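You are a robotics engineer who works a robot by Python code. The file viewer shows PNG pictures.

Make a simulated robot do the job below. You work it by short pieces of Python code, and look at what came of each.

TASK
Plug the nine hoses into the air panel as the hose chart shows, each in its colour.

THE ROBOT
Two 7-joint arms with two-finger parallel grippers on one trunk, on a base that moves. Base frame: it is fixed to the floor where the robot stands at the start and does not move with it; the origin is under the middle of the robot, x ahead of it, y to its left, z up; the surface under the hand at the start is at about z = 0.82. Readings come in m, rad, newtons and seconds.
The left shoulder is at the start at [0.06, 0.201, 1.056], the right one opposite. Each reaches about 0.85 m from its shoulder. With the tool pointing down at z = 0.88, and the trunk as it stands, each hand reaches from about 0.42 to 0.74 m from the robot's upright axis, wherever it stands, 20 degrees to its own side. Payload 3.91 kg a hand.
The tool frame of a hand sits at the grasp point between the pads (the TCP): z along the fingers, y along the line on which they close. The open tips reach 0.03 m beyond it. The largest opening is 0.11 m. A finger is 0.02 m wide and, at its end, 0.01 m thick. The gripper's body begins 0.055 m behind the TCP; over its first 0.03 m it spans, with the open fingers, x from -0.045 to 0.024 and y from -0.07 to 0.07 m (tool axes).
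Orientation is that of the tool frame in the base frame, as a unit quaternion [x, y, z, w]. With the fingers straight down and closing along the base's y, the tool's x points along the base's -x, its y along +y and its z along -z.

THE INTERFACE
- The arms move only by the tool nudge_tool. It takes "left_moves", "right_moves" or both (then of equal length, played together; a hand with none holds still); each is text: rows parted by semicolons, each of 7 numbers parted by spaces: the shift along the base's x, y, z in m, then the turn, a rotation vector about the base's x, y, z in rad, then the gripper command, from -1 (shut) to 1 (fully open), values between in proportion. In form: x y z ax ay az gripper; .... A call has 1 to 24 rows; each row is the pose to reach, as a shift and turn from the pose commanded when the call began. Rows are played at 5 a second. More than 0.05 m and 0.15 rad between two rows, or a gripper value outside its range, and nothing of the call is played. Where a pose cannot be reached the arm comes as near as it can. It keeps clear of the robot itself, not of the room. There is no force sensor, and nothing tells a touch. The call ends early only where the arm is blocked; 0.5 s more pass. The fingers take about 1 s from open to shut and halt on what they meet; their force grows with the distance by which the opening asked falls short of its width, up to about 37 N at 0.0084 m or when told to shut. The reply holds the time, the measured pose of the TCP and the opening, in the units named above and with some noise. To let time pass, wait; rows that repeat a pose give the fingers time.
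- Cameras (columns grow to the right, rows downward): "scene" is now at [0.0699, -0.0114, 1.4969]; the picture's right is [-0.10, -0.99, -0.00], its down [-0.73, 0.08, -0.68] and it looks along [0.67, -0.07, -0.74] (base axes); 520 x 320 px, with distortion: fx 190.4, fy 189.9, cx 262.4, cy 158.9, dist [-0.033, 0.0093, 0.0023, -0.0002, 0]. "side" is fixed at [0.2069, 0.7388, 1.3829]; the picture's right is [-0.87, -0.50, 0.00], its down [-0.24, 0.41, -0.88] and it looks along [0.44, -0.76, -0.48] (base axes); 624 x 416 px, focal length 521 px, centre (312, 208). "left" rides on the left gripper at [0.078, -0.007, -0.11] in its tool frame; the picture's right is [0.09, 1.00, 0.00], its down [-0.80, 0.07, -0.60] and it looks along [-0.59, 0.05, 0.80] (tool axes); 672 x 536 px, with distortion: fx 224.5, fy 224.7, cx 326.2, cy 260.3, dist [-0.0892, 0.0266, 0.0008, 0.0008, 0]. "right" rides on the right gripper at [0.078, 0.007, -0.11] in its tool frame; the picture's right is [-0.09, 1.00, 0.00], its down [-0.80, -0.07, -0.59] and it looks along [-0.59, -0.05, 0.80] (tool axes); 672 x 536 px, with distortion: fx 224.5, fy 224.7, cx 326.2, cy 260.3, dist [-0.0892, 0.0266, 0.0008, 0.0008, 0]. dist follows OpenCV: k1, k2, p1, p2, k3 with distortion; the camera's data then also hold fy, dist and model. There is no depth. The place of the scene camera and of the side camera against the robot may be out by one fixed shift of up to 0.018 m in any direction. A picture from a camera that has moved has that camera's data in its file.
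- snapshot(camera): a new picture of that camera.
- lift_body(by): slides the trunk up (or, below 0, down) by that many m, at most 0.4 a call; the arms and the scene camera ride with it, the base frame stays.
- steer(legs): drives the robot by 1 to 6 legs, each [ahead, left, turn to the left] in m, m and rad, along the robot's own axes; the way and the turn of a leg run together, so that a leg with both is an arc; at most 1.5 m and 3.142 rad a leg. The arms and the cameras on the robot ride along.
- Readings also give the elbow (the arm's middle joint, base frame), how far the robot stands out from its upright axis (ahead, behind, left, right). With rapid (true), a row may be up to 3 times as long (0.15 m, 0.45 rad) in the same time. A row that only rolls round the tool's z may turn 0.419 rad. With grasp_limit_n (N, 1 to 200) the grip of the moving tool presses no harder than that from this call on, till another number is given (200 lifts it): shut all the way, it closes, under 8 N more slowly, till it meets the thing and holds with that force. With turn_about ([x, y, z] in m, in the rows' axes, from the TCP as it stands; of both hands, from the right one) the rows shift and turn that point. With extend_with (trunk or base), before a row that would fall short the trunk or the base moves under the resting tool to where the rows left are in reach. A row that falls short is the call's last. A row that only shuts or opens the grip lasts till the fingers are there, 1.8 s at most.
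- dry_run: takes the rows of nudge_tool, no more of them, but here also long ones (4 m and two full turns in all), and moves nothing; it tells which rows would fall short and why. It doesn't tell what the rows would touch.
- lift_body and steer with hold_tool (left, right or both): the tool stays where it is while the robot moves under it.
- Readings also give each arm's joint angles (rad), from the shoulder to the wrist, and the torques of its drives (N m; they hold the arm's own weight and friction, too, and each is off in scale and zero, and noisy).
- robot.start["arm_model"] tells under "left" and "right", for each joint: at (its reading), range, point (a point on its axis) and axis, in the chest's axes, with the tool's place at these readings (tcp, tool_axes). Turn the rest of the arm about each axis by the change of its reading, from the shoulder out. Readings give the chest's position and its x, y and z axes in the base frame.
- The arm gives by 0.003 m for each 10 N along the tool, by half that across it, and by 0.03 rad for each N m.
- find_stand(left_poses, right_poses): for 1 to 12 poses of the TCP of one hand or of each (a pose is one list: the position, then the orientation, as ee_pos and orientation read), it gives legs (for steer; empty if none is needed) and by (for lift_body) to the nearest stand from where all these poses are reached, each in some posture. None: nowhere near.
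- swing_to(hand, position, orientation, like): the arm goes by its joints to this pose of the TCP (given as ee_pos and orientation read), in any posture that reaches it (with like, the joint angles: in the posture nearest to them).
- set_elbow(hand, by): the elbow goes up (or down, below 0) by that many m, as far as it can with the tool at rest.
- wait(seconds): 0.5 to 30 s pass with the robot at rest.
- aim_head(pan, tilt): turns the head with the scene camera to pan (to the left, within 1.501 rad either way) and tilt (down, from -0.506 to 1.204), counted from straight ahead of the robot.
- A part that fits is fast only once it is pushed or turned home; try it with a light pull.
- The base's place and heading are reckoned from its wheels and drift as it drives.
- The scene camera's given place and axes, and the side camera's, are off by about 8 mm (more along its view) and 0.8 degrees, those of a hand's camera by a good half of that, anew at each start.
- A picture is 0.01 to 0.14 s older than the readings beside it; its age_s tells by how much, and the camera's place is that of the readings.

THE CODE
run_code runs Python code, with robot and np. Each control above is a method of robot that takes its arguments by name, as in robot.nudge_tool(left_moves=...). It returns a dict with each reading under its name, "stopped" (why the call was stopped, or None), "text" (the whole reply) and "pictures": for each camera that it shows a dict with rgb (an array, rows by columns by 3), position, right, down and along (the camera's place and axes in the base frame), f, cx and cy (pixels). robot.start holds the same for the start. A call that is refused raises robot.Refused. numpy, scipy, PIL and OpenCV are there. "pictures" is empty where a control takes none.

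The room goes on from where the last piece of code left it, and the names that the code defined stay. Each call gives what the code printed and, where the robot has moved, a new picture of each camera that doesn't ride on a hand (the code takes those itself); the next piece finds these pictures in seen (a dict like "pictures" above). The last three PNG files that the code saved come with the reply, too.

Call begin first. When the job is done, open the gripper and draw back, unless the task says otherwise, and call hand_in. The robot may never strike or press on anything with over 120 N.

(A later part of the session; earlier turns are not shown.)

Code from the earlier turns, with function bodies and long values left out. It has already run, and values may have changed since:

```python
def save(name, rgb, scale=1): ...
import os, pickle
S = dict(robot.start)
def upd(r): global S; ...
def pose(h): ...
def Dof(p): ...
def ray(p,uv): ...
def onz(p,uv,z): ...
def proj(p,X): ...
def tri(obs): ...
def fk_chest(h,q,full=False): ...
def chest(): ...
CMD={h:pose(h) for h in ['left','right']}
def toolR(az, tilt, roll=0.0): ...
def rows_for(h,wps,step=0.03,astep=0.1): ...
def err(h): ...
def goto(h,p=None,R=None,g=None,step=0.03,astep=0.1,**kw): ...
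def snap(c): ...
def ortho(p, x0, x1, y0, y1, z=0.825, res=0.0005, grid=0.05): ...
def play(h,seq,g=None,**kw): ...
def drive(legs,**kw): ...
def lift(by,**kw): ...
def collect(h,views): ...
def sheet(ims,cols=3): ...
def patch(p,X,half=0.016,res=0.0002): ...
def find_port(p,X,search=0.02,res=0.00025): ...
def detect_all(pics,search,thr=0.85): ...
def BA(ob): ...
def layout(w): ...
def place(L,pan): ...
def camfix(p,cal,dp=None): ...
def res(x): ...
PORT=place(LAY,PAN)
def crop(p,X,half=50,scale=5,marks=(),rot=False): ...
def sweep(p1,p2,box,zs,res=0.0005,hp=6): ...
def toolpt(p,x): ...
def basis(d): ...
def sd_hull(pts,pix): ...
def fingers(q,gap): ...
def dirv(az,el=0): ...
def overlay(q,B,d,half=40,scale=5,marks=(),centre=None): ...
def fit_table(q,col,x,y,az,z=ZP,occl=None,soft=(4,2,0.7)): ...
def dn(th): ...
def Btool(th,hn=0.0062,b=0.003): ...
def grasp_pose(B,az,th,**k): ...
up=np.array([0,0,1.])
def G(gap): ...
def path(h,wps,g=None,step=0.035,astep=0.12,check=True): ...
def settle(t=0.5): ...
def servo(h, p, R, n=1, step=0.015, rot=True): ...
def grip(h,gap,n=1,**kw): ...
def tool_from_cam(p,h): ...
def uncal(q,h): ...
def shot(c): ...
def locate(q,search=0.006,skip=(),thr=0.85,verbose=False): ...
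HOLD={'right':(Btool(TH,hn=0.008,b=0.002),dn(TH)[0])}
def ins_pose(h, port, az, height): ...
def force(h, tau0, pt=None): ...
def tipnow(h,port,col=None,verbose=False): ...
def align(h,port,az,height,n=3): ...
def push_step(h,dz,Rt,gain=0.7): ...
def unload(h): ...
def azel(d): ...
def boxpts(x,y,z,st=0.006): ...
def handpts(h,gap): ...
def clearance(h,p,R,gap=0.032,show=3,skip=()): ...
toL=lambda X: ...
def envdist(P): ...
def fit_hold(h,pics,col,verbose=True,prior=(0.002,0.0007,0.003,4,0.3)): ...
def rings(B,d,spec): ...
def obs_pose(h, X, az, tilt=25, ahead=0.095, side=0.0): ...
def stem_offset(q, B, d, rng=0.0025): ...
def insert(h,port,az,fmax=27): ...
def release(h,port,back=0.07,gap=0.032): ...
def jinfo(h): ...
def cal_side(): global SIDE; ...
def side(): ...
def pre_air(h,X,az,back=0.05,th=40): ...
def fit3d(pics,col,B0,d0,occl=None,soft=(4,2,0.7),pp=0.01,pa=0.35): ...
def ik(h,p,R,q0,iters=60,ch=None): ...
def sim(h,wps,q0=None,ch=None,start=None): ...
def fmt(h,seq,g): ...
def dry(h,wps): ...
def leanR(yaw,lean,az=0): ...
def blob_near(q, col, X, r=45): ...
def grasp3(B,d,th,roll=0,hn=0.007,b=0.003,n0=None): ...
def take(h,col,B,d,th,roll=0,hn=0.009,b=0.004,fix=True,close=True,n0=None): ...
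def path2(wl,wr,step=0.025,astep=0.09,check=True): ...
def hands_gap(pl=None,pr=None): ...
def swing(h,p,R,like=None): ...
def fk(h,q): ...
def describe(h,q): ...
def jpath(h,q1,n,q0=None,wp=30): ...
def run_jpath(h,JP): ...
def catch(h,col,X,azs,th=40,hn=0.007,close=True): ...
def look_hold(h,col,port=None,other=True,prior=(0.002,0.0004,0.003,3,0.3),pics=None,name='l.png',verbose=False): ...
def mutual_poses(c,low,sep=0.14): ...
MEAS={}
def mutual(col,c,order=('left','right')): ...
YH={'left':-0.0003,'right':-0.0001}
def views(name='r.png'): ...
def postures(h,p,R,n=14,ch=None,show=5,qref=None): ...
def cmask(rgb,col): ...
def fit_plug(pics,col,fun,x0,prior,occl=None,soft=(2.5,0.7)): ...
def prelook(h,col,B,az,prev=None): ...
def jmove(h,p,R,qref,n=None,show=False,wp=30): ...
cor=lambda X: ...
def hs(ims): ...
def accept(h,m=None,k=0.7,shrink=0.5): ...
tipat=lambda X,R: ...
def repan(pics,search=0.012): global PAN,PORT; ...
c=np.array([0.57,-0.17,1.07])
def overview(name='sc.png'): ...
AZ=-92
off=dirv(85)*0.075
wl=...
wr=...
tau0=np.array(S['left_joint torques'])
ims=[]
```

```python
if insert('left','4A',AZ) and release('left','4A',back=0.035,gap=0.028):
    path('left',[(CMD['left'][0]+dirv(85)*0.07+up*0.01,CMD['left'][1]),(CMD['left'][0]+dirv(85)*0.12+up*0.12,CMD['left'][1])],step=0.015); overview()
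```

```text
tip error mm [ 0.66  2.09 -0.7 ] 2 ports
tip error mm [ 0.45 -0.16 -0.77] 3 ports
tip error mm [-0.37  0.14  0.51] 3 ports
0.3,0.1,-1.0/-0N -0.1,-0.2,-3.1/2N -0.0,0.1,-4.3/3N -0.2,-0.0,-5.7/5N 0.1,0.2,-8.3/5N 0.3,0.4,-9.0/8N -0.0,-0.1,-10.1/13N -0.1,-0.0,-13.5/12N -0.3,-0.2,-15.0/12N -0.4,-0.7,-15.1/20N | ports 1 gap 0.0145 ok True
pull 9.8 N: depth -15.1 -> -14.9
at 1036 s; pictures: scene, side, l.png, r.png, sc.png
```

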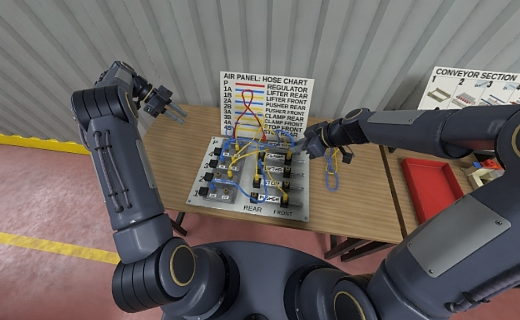

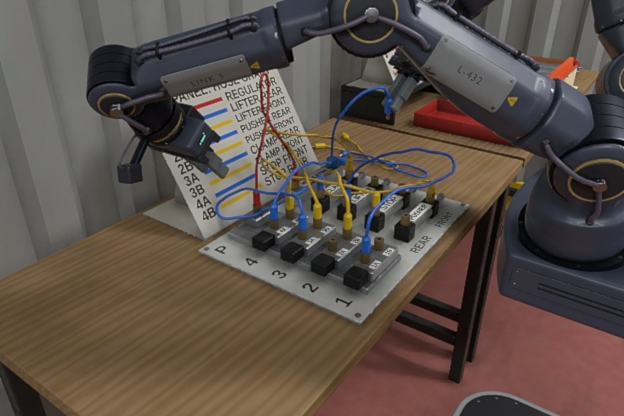

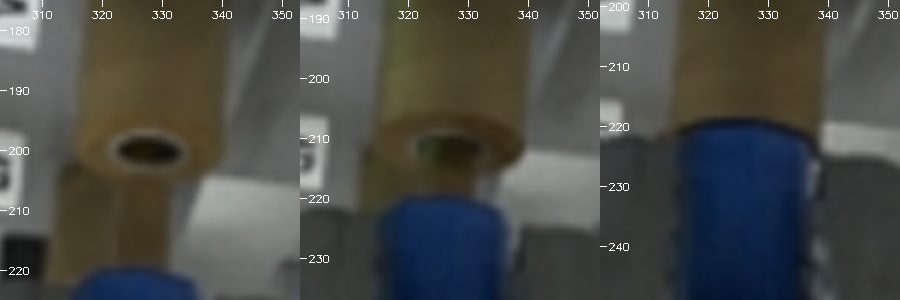

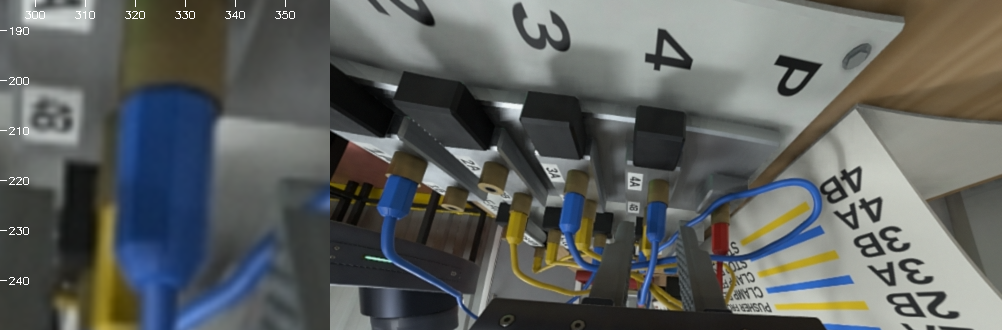

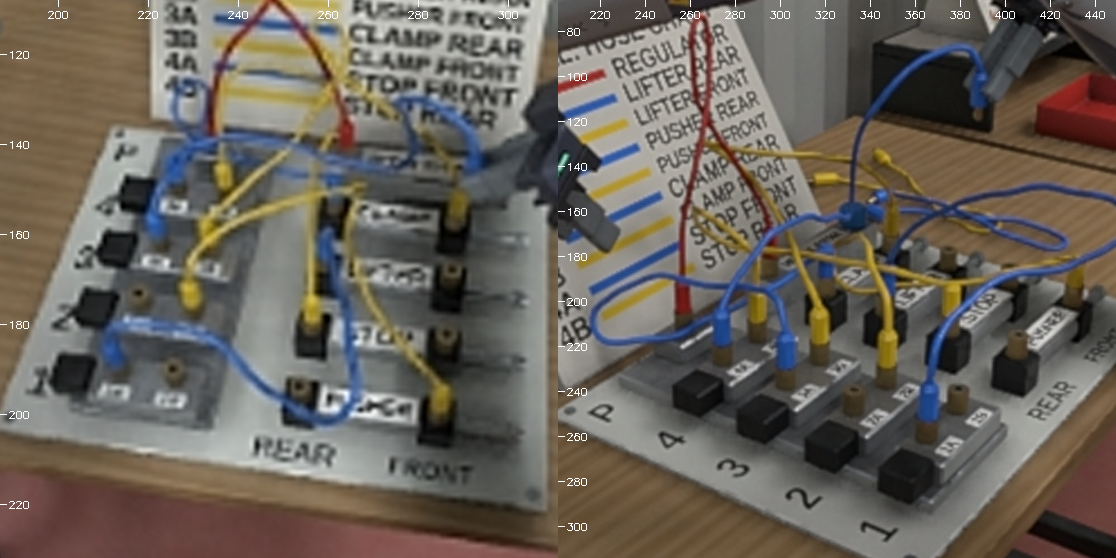

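```python
path('left',[([0.55,0.22,1.15],toolR(-40,25))])
wr=[ins_pose('right',PORT['STOP_F']-dirv(85)*0.02,85,0.10),ins_pose('right','STOP_F',85,0.015)]; sim('right',wr)
path('right',wr,step=0.015); settle(); save('r.png',shot('right')['rgb'][:330],1.5); overview()
```

```text
[-0.07  0.52 -0.09  1.92  0.59  0.79 -2.02] err 0.0000 margin 0.73
[ 0.02  0.75 -0.02  1.93  0.72  0.59 -2.22] err 0.0001 margin 0.72
at 1042 s; pictures: scene, side, r.png, sc.png
```

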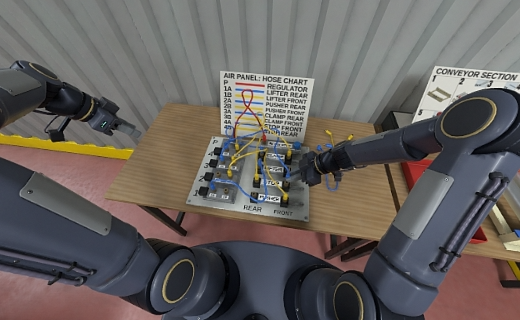

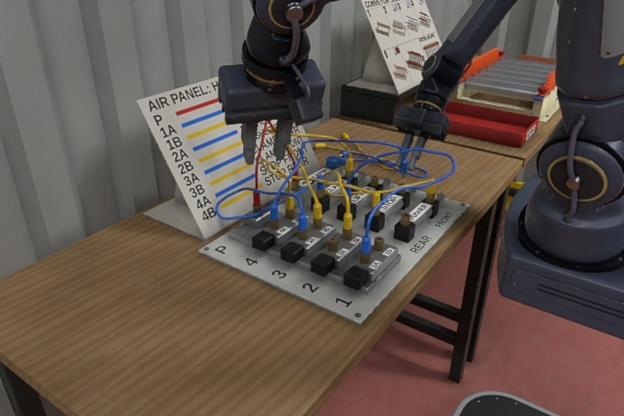

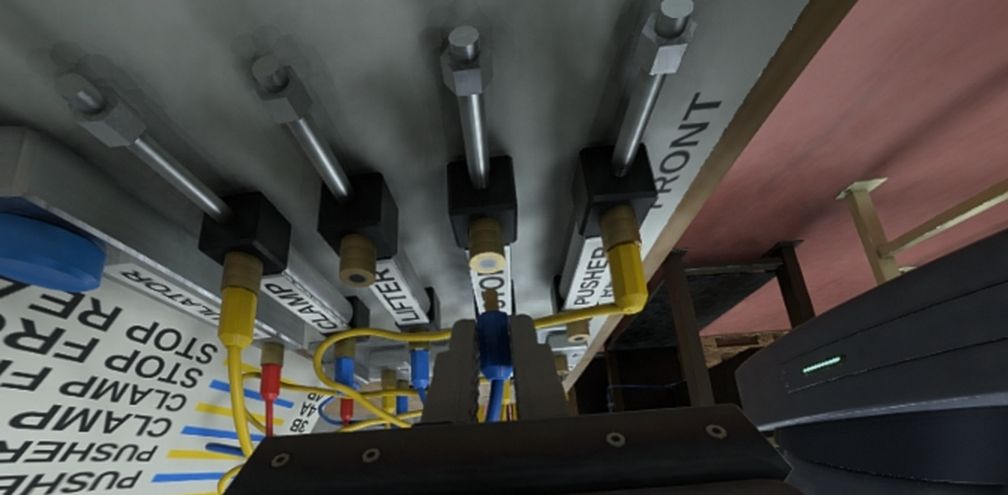

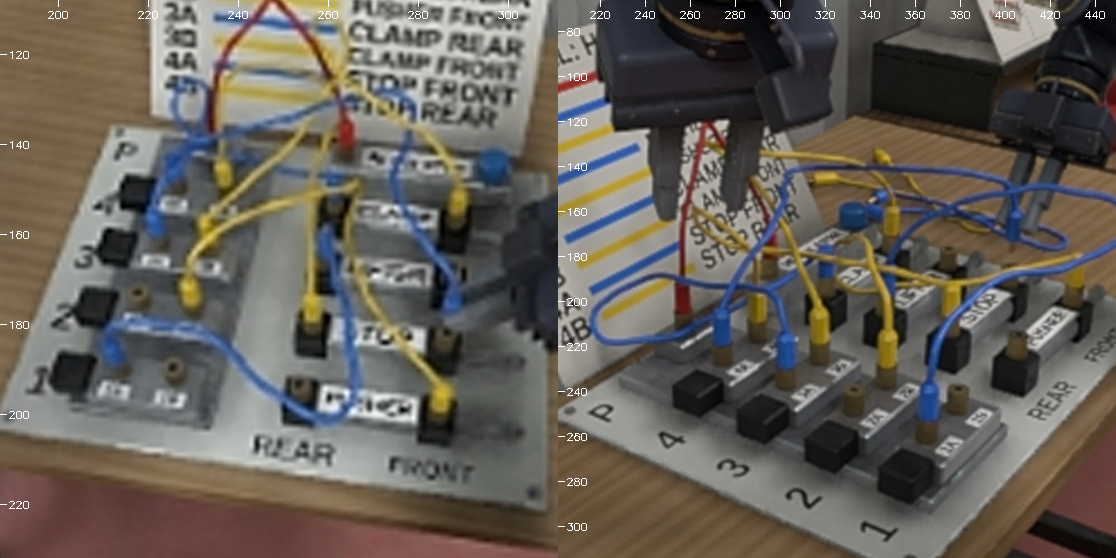

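```python
if insert('right','STOP_F',85) and release('right','STOP_F',back=0.06,gap=0.03):
    path('right',[(CMD['right'][0]+[0,-0.07,0.06],CMD['right'][1]),([0.68,-0.53,1.02],toolR(10,10)),([0.80,-0.54,1.0],toolR(-5,5))]); grip('right',0.11); settle(); a=shot('right')
    save('l2.png',ortho(a,0.62,0.96,-0.68,-0.36,z=0.828,res=0.0005))
```

```text
tip error mm [-0.79  1.41 -0.62] 2 ports
tip error mm [ 0.31 -0.15 -0.14] 2 ports
0.2,0.5,-1.4/1N 0.2,0.5,-2.3/4N -0.2,1.8,-5.0/4N -0.3,1.5,-6.0/5N -0.3,1.7,-8.5/5N -0.0,1.7,-9.6/7N -0.1,1.7,-10.6/12N -0.2,1.4,-14.0/11N -0.2,1.5,-15.2/12N 0.1,2.1,-15.4/19N | ports 1 gap 0.014 ok True
pull 5.0 N: depth -15.4 -> -15.5
at 1060 s; pictures: scene, side, l.png, r.png, l2.png
```

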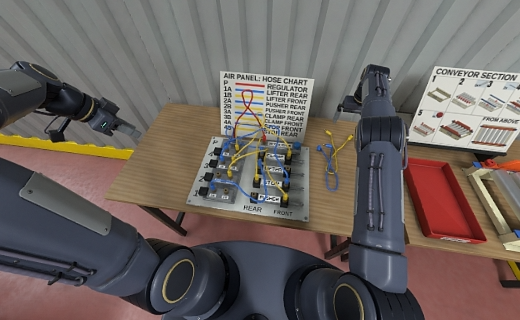

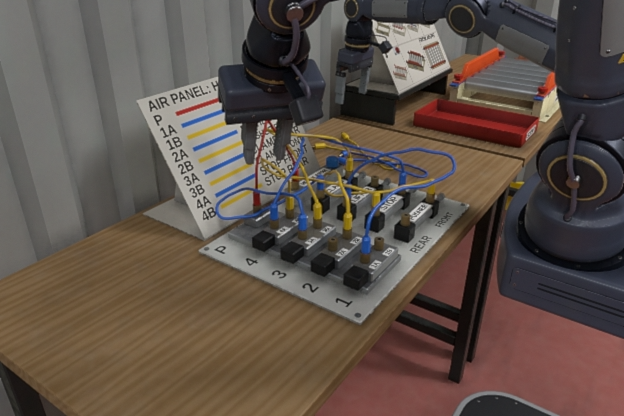

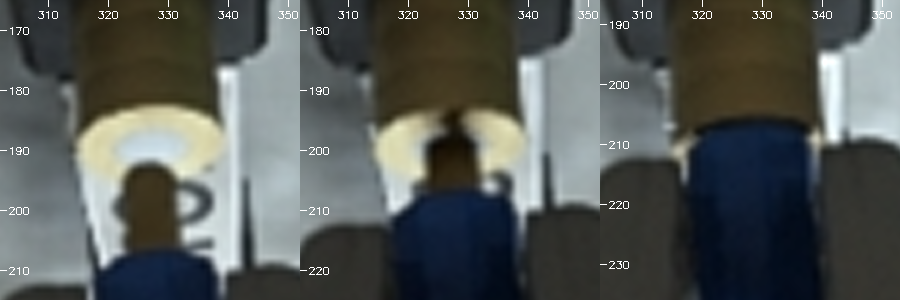

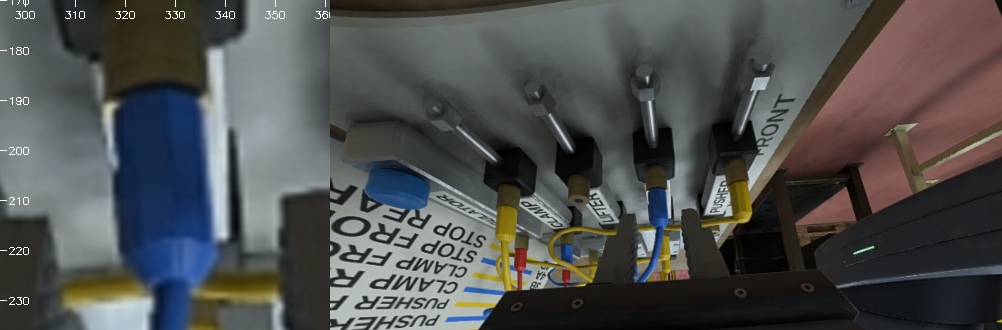

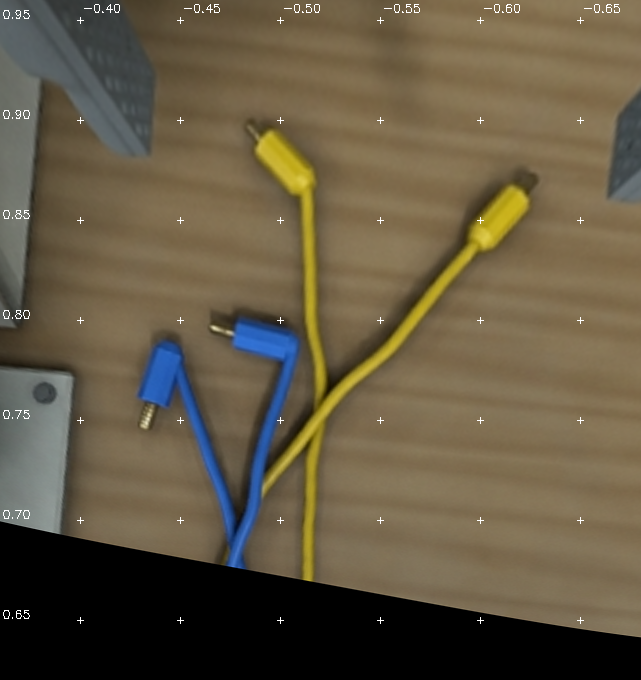

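```python
B,az=fit_table(a,'blue',0.791,-0.492,77)
gp,gR=grasp_pose(B,az,40); Q=postures('right',gp,gR,show=2,n=6); print(clearance('right',gp,gR,0.03,3))
wp=[([0.76,-0.55,1.0],toolR(-60,0)),(gp+up*0.08,gR),(gp+up*0.035,gR)]; sim('right',wp+[(gp,gR)])
if path('right',wp,g=G(0.028)): jinfo('right'); B,az=prelook('right','blue',B,az,a)
```

```text
plug 0.7902 -0.4915 az 73.4  rms 0.274
cost 1.73 [ 0.39  1.63 -0.25  0.1   0.78  1.48  1.27] elbow [ 0.46 -0.54  1.07]
[(1.1, 'finger', 'table'), (28.9, 'body', 'table'), (74.1, 'finger', 'plate')]
[-0.11  1.2  -0.85  0.61  0.45  1.4   0.66] err 0.0000 margin 0.58
[ 0.28  1.39 -0.46  0.39  0.99  1.49  1.23] err 0.0001 margin 0.36
[ 0.33  1.51 -0.45  0.27  0.99  1.48  1.23] err 0.0001 margin 0.23
[ 0.4   1.68 -0.46  0.03  0.99  1.52  1.31] err 0.0218 margin 0.00
right q [0.314, 1.489, -0.443, 0.325, 0.984, 1.459, 1.204] elbow [0.4708, -0.5365, 1.1265]
plug 0.7885 -0.4924 az 74.8  rms 0.249
plug [ 0.7881 -0.4941  0.8339] az 73.5 el -0.7 rms 0.261
at 1065 s; pictures: scene, side, l.png
```

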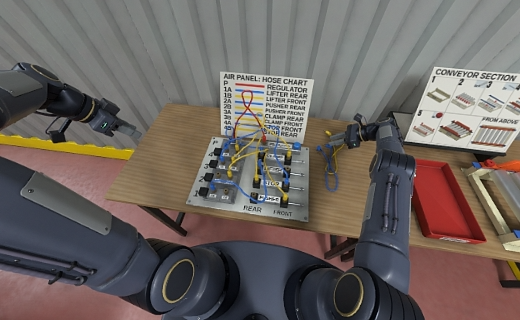

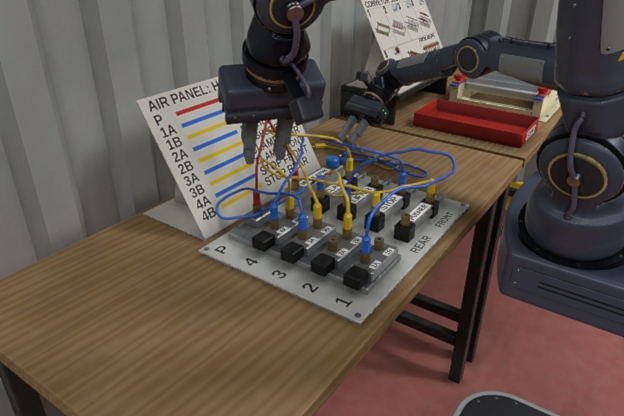

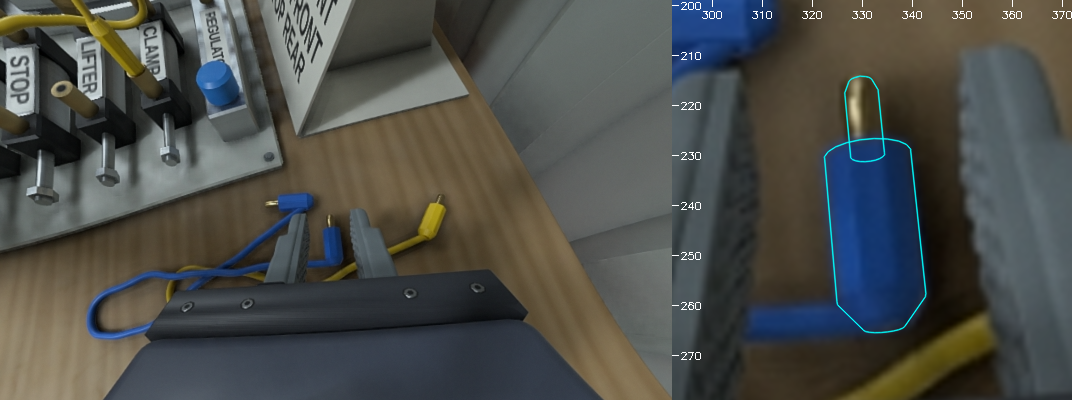

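```python
keep=CMD['right']; lift(-0.075,hold_tool='right'); print(pose('right')[0]-keep[0]); jinfo('right'); goto('right',*keep)
B,az=prelook('right','blue',B,az)
gp,gR=grasp_pose(B,az,40); print(dry('right',[(gp,gR)]))
ok=take('right','blue',np.array([B[0],B[1],0.8295]),dirv(az+1,-3),40,hn=0.008,b=0.003); print(ok); jinfo('right')
```

```text
[-0.0019 -0.      0.0002]
right q [0.236, 1.323, -0.504, 0.468, 1.023, 1.501, 1.227] elbow [0.4716, -0.5248, 1.1108]
plug 0.7886 -0.4924 az 75.0  rms 0.256
every row is in reach
last fix y,d mm [-0.1 -0.2] yaw 0.7 rms 0.22
gap 0.0136 F [ 0.2  0.4 -0.3]
hold change n,y,d (mm) [ 0.03 -0.43 -0.4 ] pitch,yaw [0. 0.] rms 0.199
True
right q [0.26, 1.41, -0.515, 0.363, 0.99, 1.504, 1.234] elbow [0.473, -0.527, 1.0816]
at 1071 s; pictures: scene, side, l.png
```

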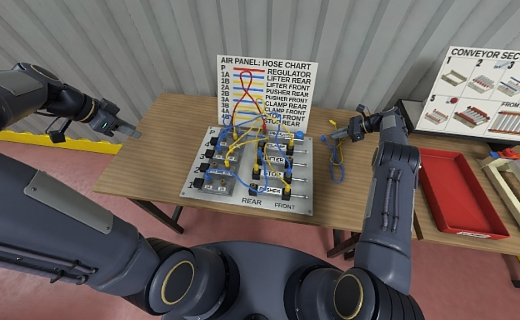

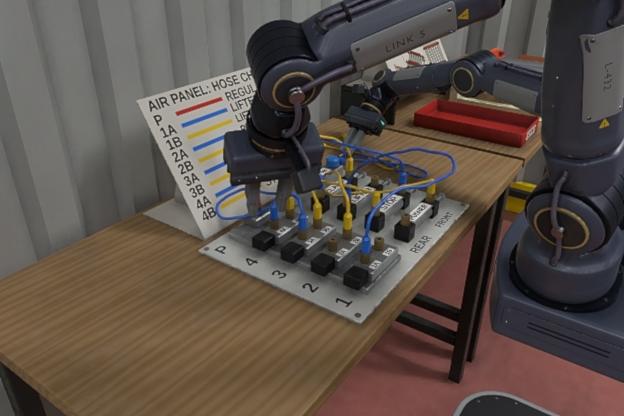

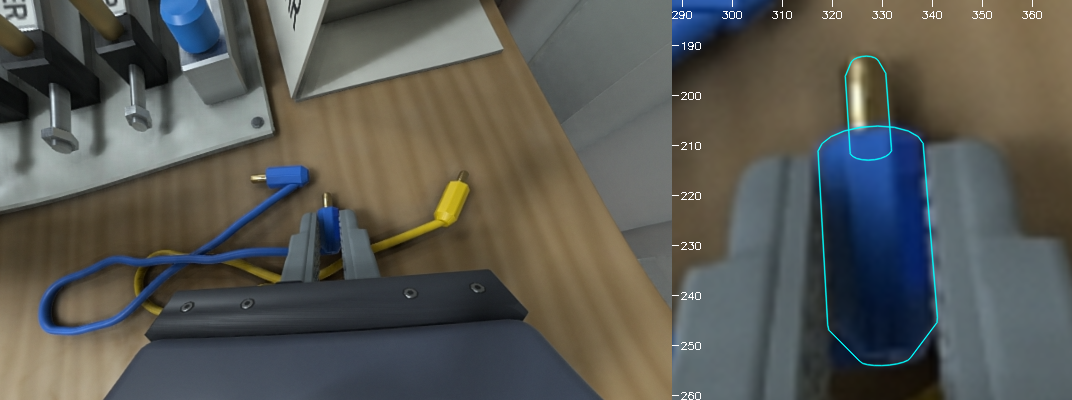

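```python
goto('right',CMD['right'][0]+up*0.06-np.array([0.02,0,0]),step=0.02); ims=[]
path('right',[([0.68,-0.55,1.02],toolR(-70,-15))],step=0.015,astep=0.07); lift(0.075)
upd(robot.aim_head(pan=-0.45,tilt=0.85))
wp=[([0.63,-0.58,1.22],leanR(-40,20,-15)),([0.60,-0.58,1.34],toolR(0,38)),([0.52,-0.58,1.44],toolR(5,45))]
for w in wp:
    if not path('right',[w],step=0.015,astep=0.07): break
    settle(); ims.append(crop(side(),[395,120],70,2.6))
settle(1.5); save('r.png',hs(ims)); jinfo('right'); sc=shot('scene'); save('sc.png',sc['rgb'],2)
```

```text
right q [-0.805, -0.176, -0.63, 1.19, -0.337, 1.335, -0.227] elbow [0.1077, -0.5523, 1.4287]
at 1093 s; pictures: scene, side, r.png, sc.png
```

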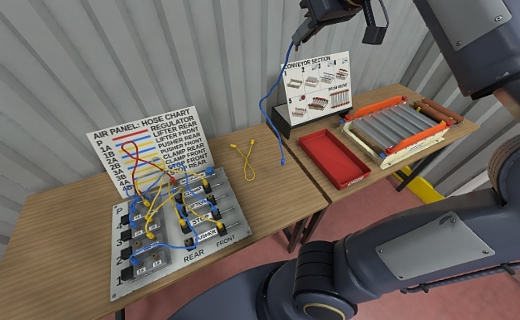

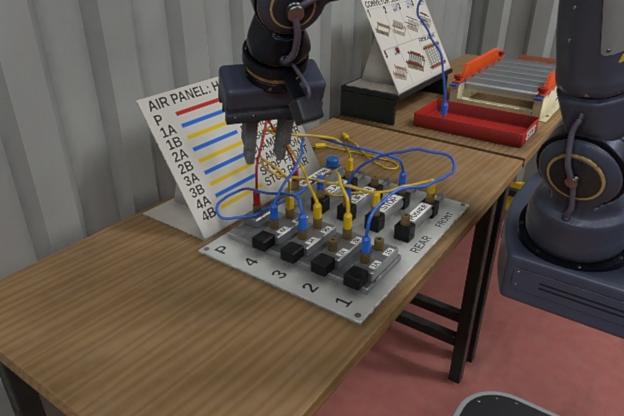

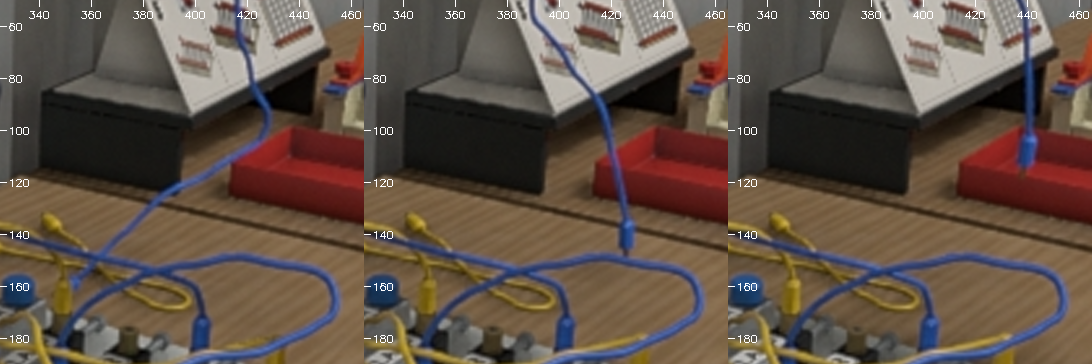

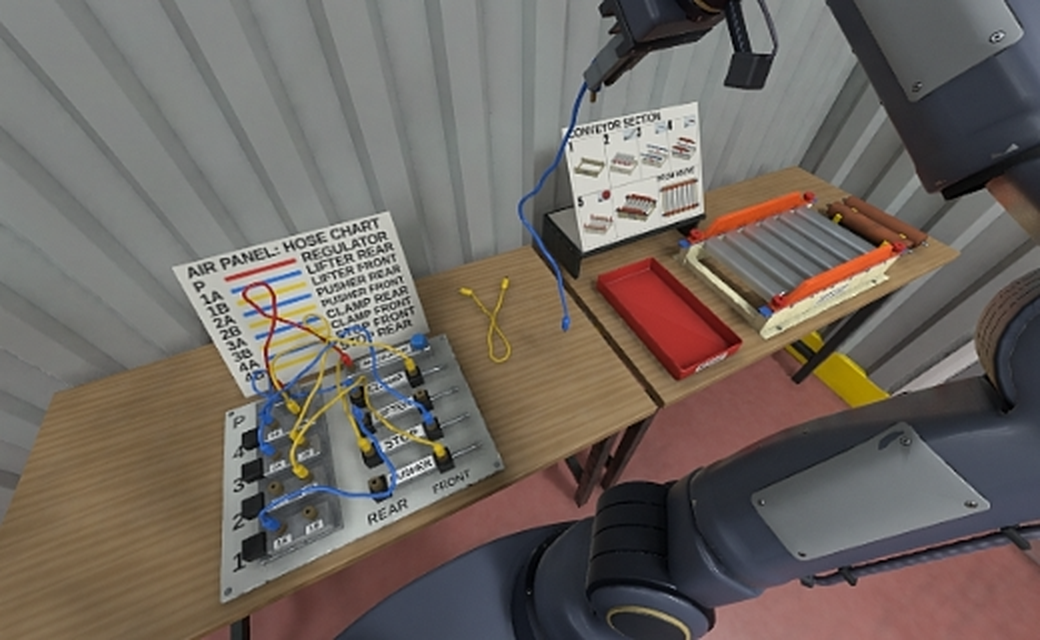

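```python
s_=side(); X,rs=tri([(sc,(283,161)),(s_,(444.5,108))]); print(X,rs, tri([(sc,(260.5,103)),(s_,(437,40))]))
wp=[([0.55,-0.52,1.50],toolR(60,55))]; sim('right',wp)
print(path('right',wp,step=0.012,astep=0.05)); settle(2.5); jinfo('right')
sc=shot('scene'); s_=side(); save('sc.png',hs([sc['rgb'],s_['rgb'][:320,200:]]),1.5)
```

```text
[ 0.5556 -0.5706  0.9814] [array([1. , 1.8]), array([-2.5, -2. ])] (array([ 0.6016, -0.5093,  1.1943]), [array([ 5.4, 15.6]), array([-11.2, -19.7])])
[-0.1   0.36 -0.69  0.48  1.03  2.01 -1.1 ] err 0.0069 margin 0.00
True
right q [-0.038, 0.339, -0.52, 0.469, 0.93, 2.012, -1.072] elbow [0.2651, -0.5146, 1.4332]
at 1101 s; pictures: scene, side, sc.png
```

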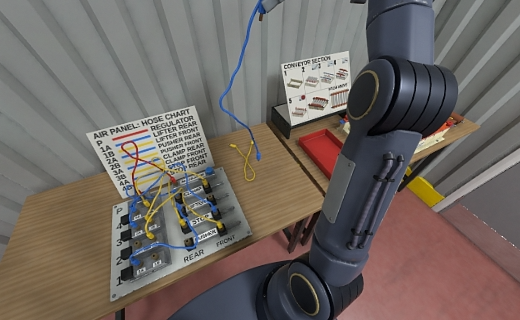

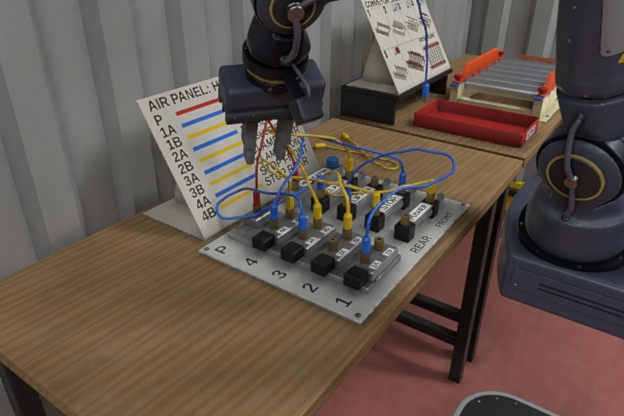

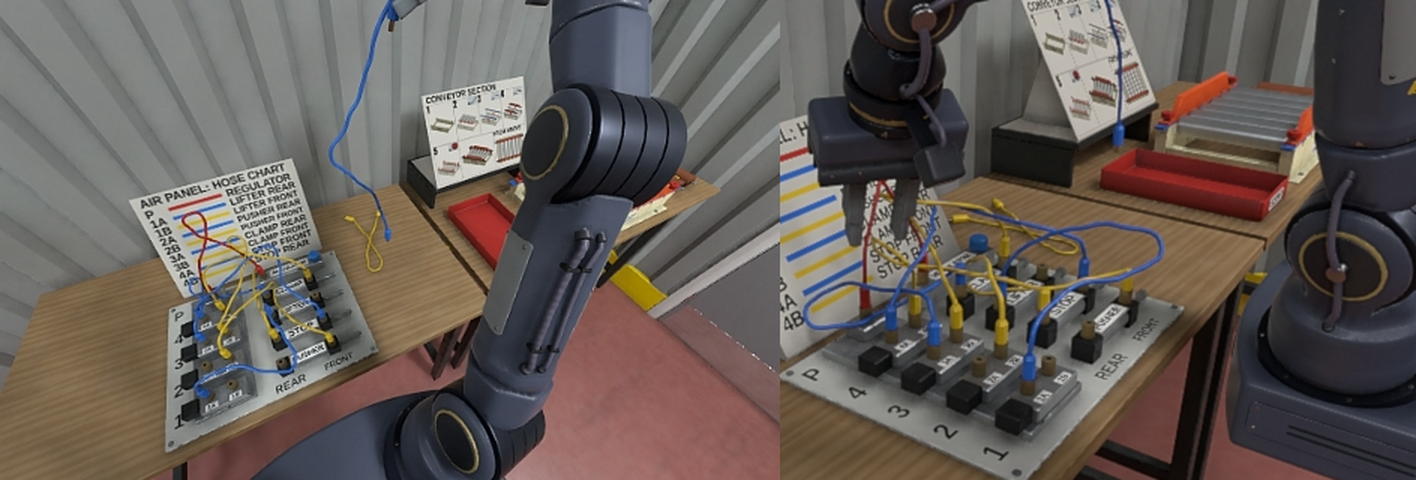

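```python
X,rs=tri([(sc,(258.3,156)),(s_,(426,89))]); print(X,rs); X=X+[0.003,-0.02,-0.017]
path('right',[(CMD['right'][0]+[0.02,0.0,0.0],toolR(20,55))],step=0.012,astep=0.05); settle(2); X=X+[0.02,-0.015,0]
path('left',[([0.52,-0.1,1.2],toolR(-60,40))],g=G(0.09))
pics=[]
for az_ in(-60,0):
    p_,R_=pre_air('left',X,az_,0.09); sim('left',[(p_,R_)])
    if path('left',[(p_,R_)]): settle(); pics.append(shot('left'))
X,rs=tri([(q,blob_near(q,'blue',X,60)) for q in pics]); print(X,rs)
B,d=fit3d(pics,'blue',X,[0,0,-1]); save('l2.png',hs([overlay(q,B,d,60,4) for q in pics]))
```

```text
[ 0.5758 -0.4672  1.0518] [array([0.9, 1.7]), array([-2.1, -2. ])]
[-0.89  0.8  -0.21  1.75  0.33  0.18 -0.57] err 0.0001 margin 0.91
[-1.72  1.57 -1.25  1.21  0.64  0.95  0.87] err 0.0002 margin 0.49
[ 0.6113 -0.5162  1.0355] [array([0., 0.]), array([ 0., -0.])]
plug [ 0.6114 -0.5162  1.0336] az -130.7 el -89.4 rms 0.106
at 1116 s; pictures: scene, side, l2.png
```

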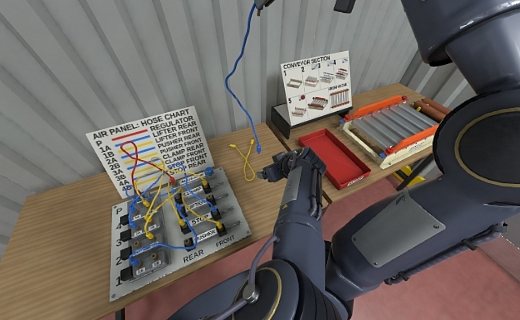

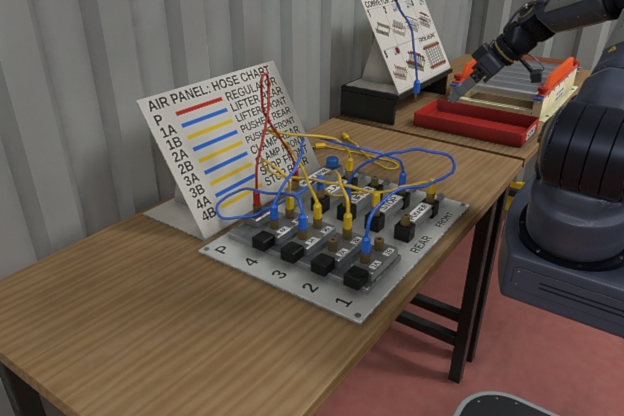

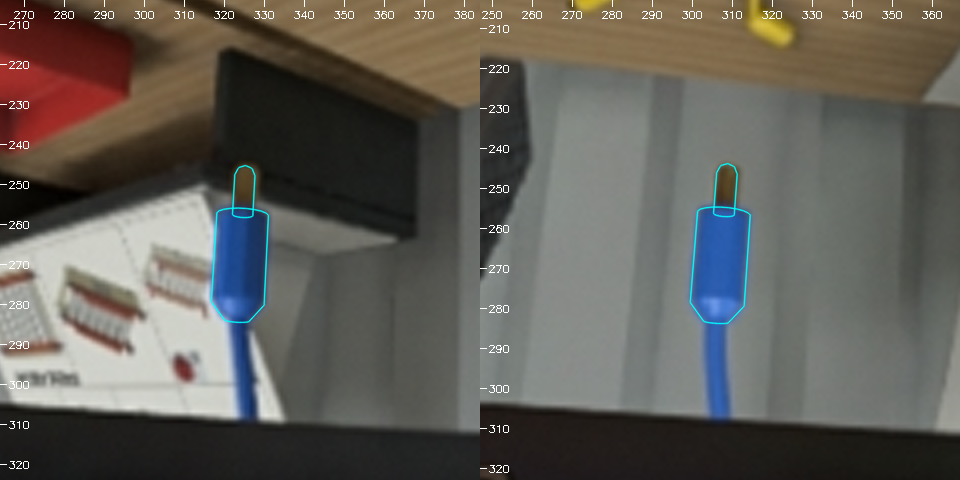

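```python
n0=-dirv(-20); gp,gR=grasp3(B,d,40,0,0.008,0.005,n0); ok=False
if path('left',[(gp+n0*0.04,gR)],g=G(0.04)): ok=take('left','blue',B,d,40,hn=0.008,b=0.005,n0=n0)
print(ok); jinfo('left'); os.replace('l.png','l2.png')
if ok:
    wl=[([0.58,-0.42,1.16],toolR(-55,40)),([0.56,-0.14,1.19],toolR(-50,40))]; wr=[([0.54,-0.56,1.43],toolR(20,45)),([0.54,-0.36,1.27],toolR(40,40))]
    print([hands_gap(a_,b_) for a_,b_ in zip(wl,wr)]); path2(wl,wr)
    c=np.array([0.57,-0.17,1.10]); mutual('blue',c); upd(robot.aim_head(pan=0.15,tilt=0.95)); jinfo('left'); jinfo('right'); overview()
```

```text
last fix y,d mm [-0.3 -1.1] yaw 0.4 rms 0.11
gap 0.0141 F [ 0.8 -0.5 -0.3]
hold change n,y,d (mm) [-0.01 -0.3   0.52] pitch,yaw [-0. -0.] rms 0.121
True
left q [-1.302, 1.271, -0.695, 1.152, 0.026, 0.59, 0.726] elbow [0.258, -0.2654, 1.3326]
[np.float64(0.17294805159522025), np.float64(0.14676459851005552)]
hold change n,y,d (mm) [-3.28  0.05  1.21] pitch,yaw [-0.3 -0. ] rms 0.285
left stem offsets (n,y) own/other mm [[0.02, 0.3], [1.2, -0.49]]
hold change n,y,d (mm) [-1.92  0.04  0.76] pitch,yaw [ 1. -0.] rms 0.216
right stem offsets (n,y) own/other mm [[-0.01, 0.3], [1.04, 0.34]]
left q [-0.387, -0.042, -0.22, 2.0, 0.101, 0.681, -0.744] elbow [0.1899, 0.1236, 1.4462]
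right q [-0.628, 0.23, -0.211, 2.011, 0.058, 0.415, -0.511] elbow [0.2163, -0.4757, 1.4578]
at 1133 s; pictures: scene, side, l.png, r.png, sc.png
```

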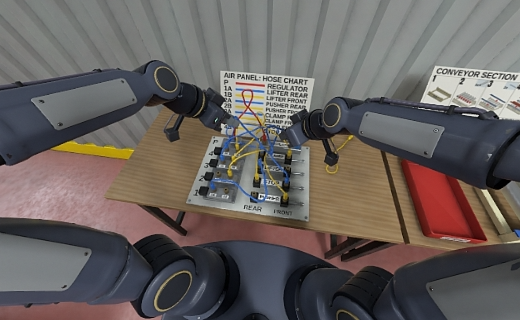

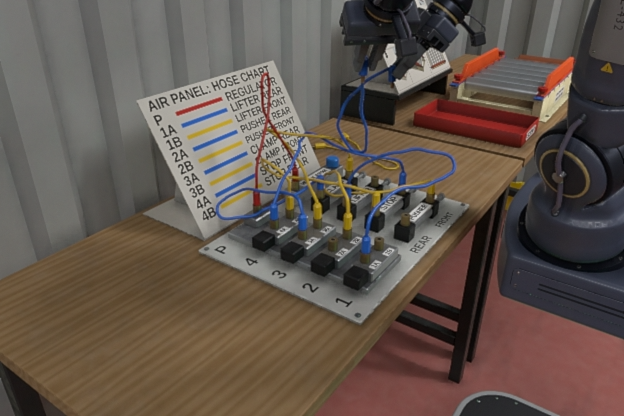

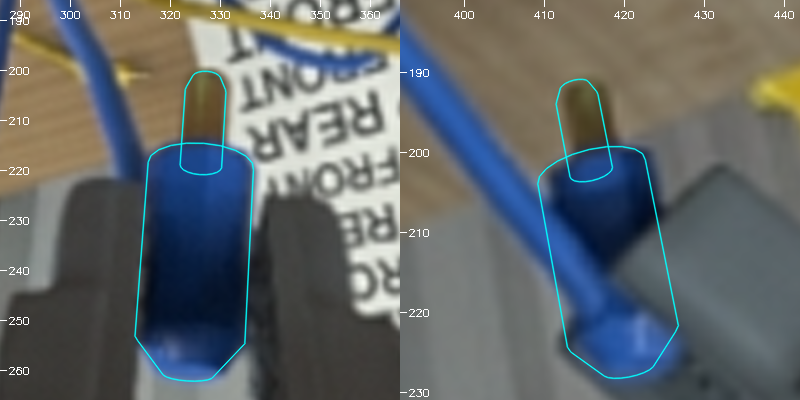

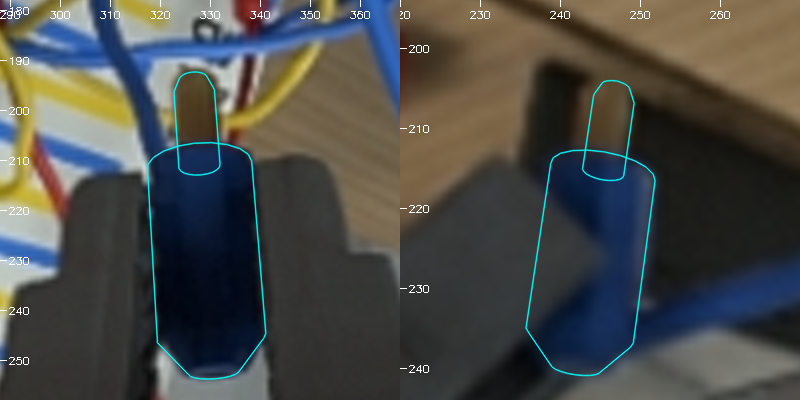

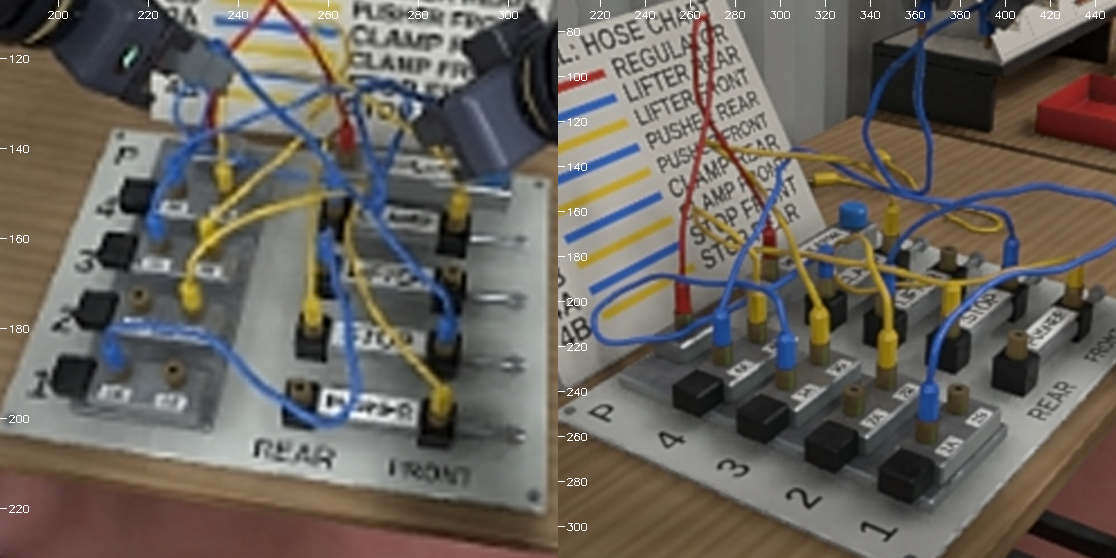

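```python
def accept(h,m=None,k=0.7,shrink=0.5,clip=0.001):
    Bt,dt,so=MEAS[h] if m is None else m; mid=Bt+dt*0.022+dn(40)[1]*np.clip(so[1][0],-clip,clip)*k
    dt=dt*(1-shrink)+HOLD[h][1]*shrink; dt[1]=0; dt/=np.linalg.norm(dt); Bt=mid-dt*0.022; Bt[1]=YH[h]; HOLD[h]=(Bt,dt)
for h in('left','right'):
    accept(h,k=1.0,clip=0.0015); HOLD[h]=(HOLD[h][0]-HOLD[h][1]*0.0004,HOLD[h][1])
Pr=PORT['PUSHER_R']-dirv(85)*0.075
wl=[ins_pose('left',PORT['2A']+[0.02,0.01,0],-85,0.20),ins_pose('left','2A',-93,0.10),ins_pose('left','2A',-93,0.02)]
wr=[ins_pose('right',Pr+[0.07,-0.03,0],70,0.22),ins_pose('right',Pr+[0.03,-0.02,0],80,0.19),ins_pose('right',Pr+[0.01,-0.01,0],80,0.18)]
print([hands_gap(a_,b_) for a_,b_ in zip(wl,wr)]); sim('left',wl); sim('right',wr+[ins_pose('right',Pr,80,0.008),ins_pose('right','PUSHER_R',80,-0.015)])
for az_ in(70,80): print(clearance('right',*ins_pose('right',Pr,az_,0.008),0.015,2),clearance('right',*ins_pose('right','PUSHER_R',az_,-0.015),0.03,3,skip=['PUSHER_R']))
path2(wl,wr,step=0.018); settle(); views(); overview()
```

```text
[np.float64(0.25142522082074853), np.float64(0.25475152712022264), np.float64(0.2640168430000707)]
[-0.04  0.3  -0.47  1.65  0.51  1.3  -2.  ] err 0.0001 margin 0.71
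[ 0.06  0.48 -0.44  1.76  0.57  1.16 -2.3 ] err 0.0000 margin 0.70
[ 0.16  0.66 -0.4   1.78  0.66  1.02 -2.48] err 0.0001 margin 0.52
[-0.23  0.25  0.03  1.9   0.4   0.76 -1.34] err 0.0001 margin 0.75
[-0.18  0.27  0.07  2.    0.45  0.78 -1.56] err 0.0000 margin 0.65
[-0.19  0.25  0.09  2.08  0.48  0.71 -1.56] err 0.0000 margin 0.57
[ 0.17  0.75  0.33  2.21  0.81  0.18 -2.23] err 0.0001 margin 0.45
[ 0.08  0.97  0.45  2.12  0.9  -0.04 -2.22] err 0.0000 margin 0.53
[(15.6, 'finger', 'PUSHER_F'), (44.7, 'finger', 'cyl')] [(21.7, 'finger', 'cyl'), (32.6, 'finger', 'STOP_R'), (35.1, 'camera', 'PUSHER_F')]
[(16.5, 'finger', 'PUSHER_F'), (42.0, 'finger', 'STOP_F')] [(21.7, 'finger', 'cyl'), (27.9, 'camera', 'PUSHER_F'), (29.7, 'finger', 'STOP_R')]
at 1138 s; pictures: scene, side, r.png, sc.png
```

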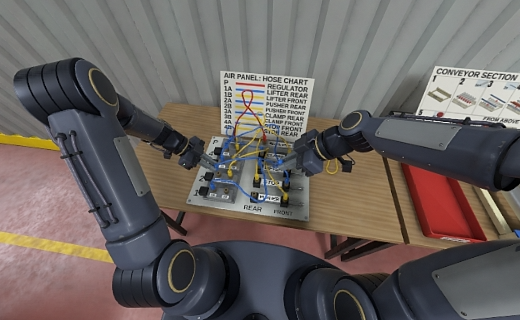

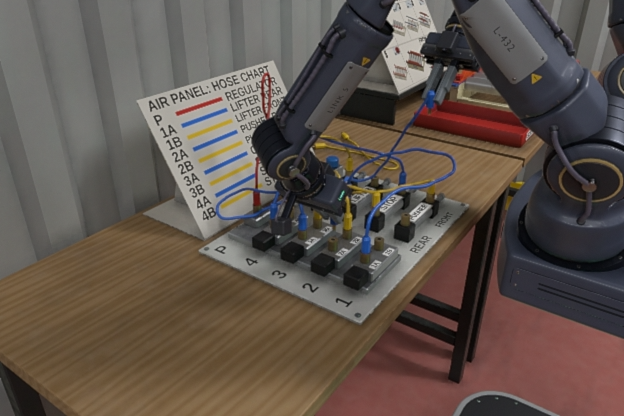

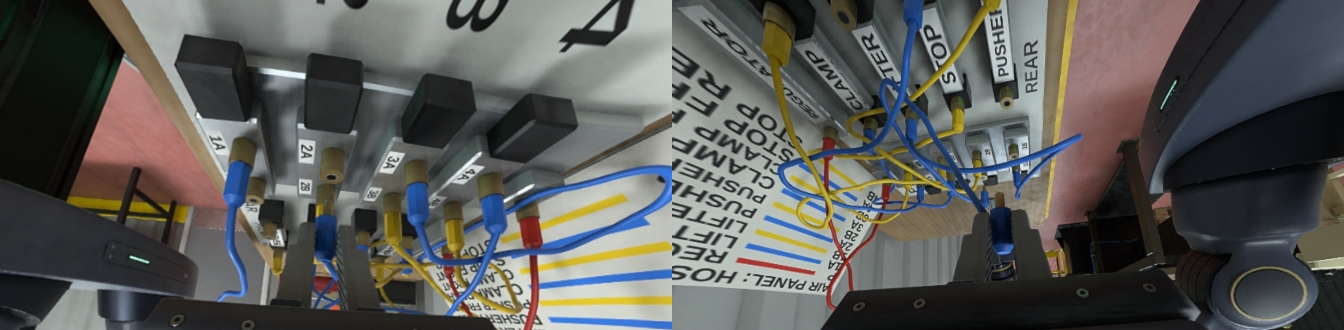

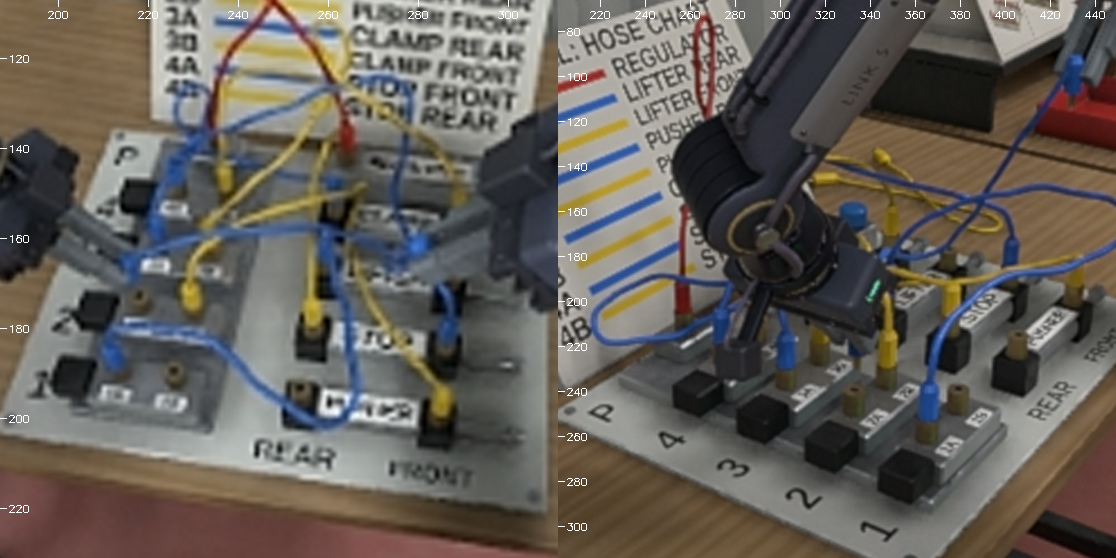

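```python
overview(); views()
save('s.png',side()['rgb'])
```

```text
at 1138 s; pictures: sc.png, r.png, s.png
```

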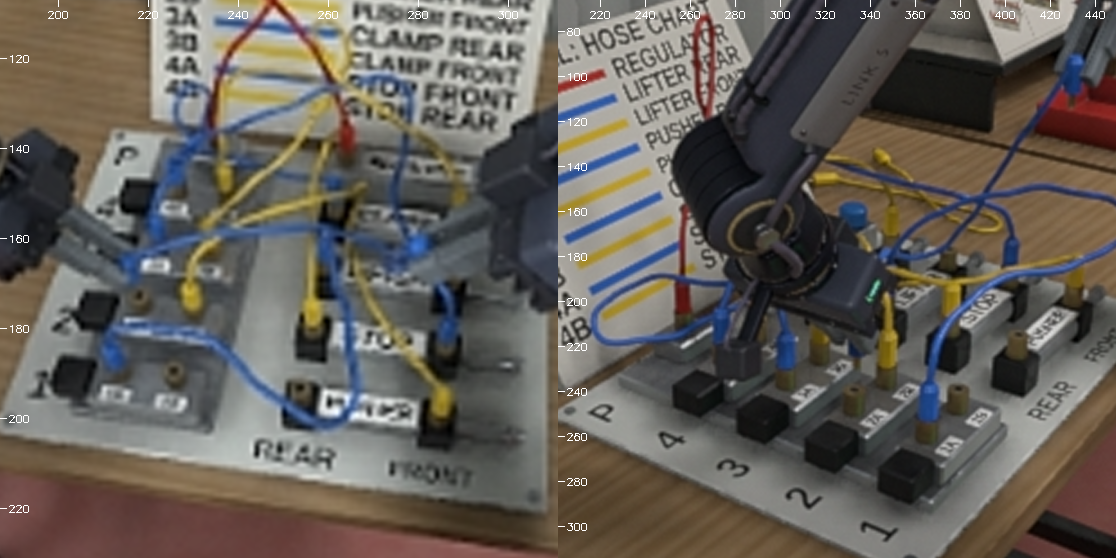

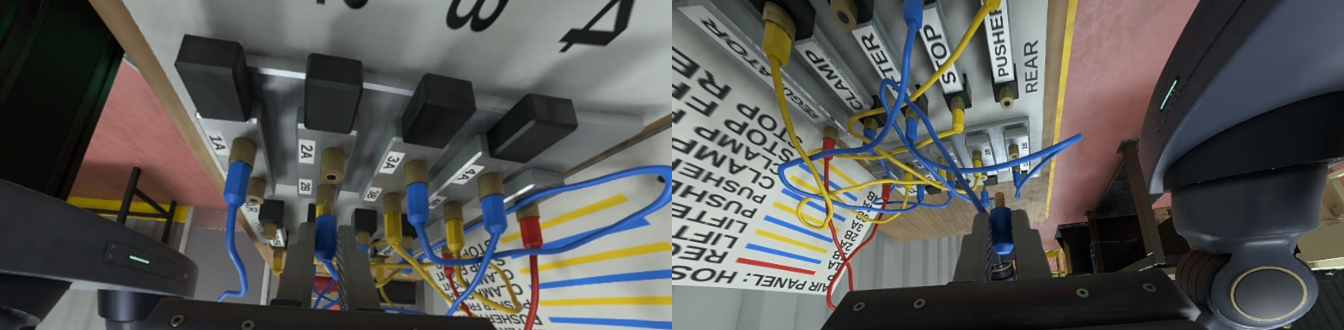

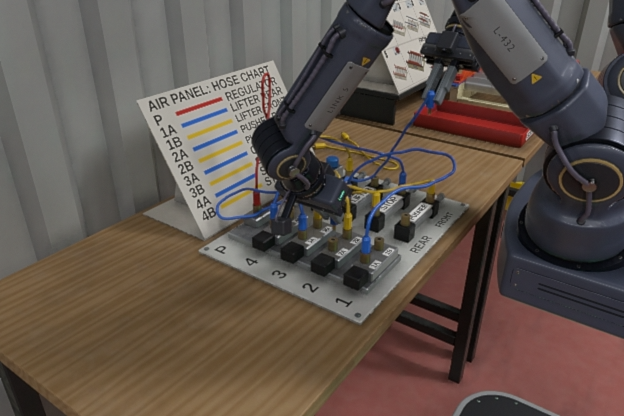

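```python
ok=insert('left','2A',-93)
if ok: print(release('left','2A',back=0.07,gap=0.03))
```

```text
tip error mm [-1.92 -0.44  0.48] 2 ports
tip error mm [ 0.02 -0.56 -0.77] 2 ports
tip error mm [-0.12 -0.62 -0.76] 2 ports
0.2,1.1,-1.5/1N -0.1,0.8,-2.8/3N -0.1,0.9,-4.6/5N -0.2,0.6,-6.6/6N -0.3,0.3,-8.6/8N -0.6,-0.2,-9.9/13N -0.4,0.1,-12.1/14N -0.5,-0.1,-14.7/13N -0.5,-0.2,-15.0/20N | ports 1 gap 0.0141 ok True
pull 6.4 N: depth -14.2 -> -14.8
True
at 1151 s; pictures: scene, side, l.png, r.png
```

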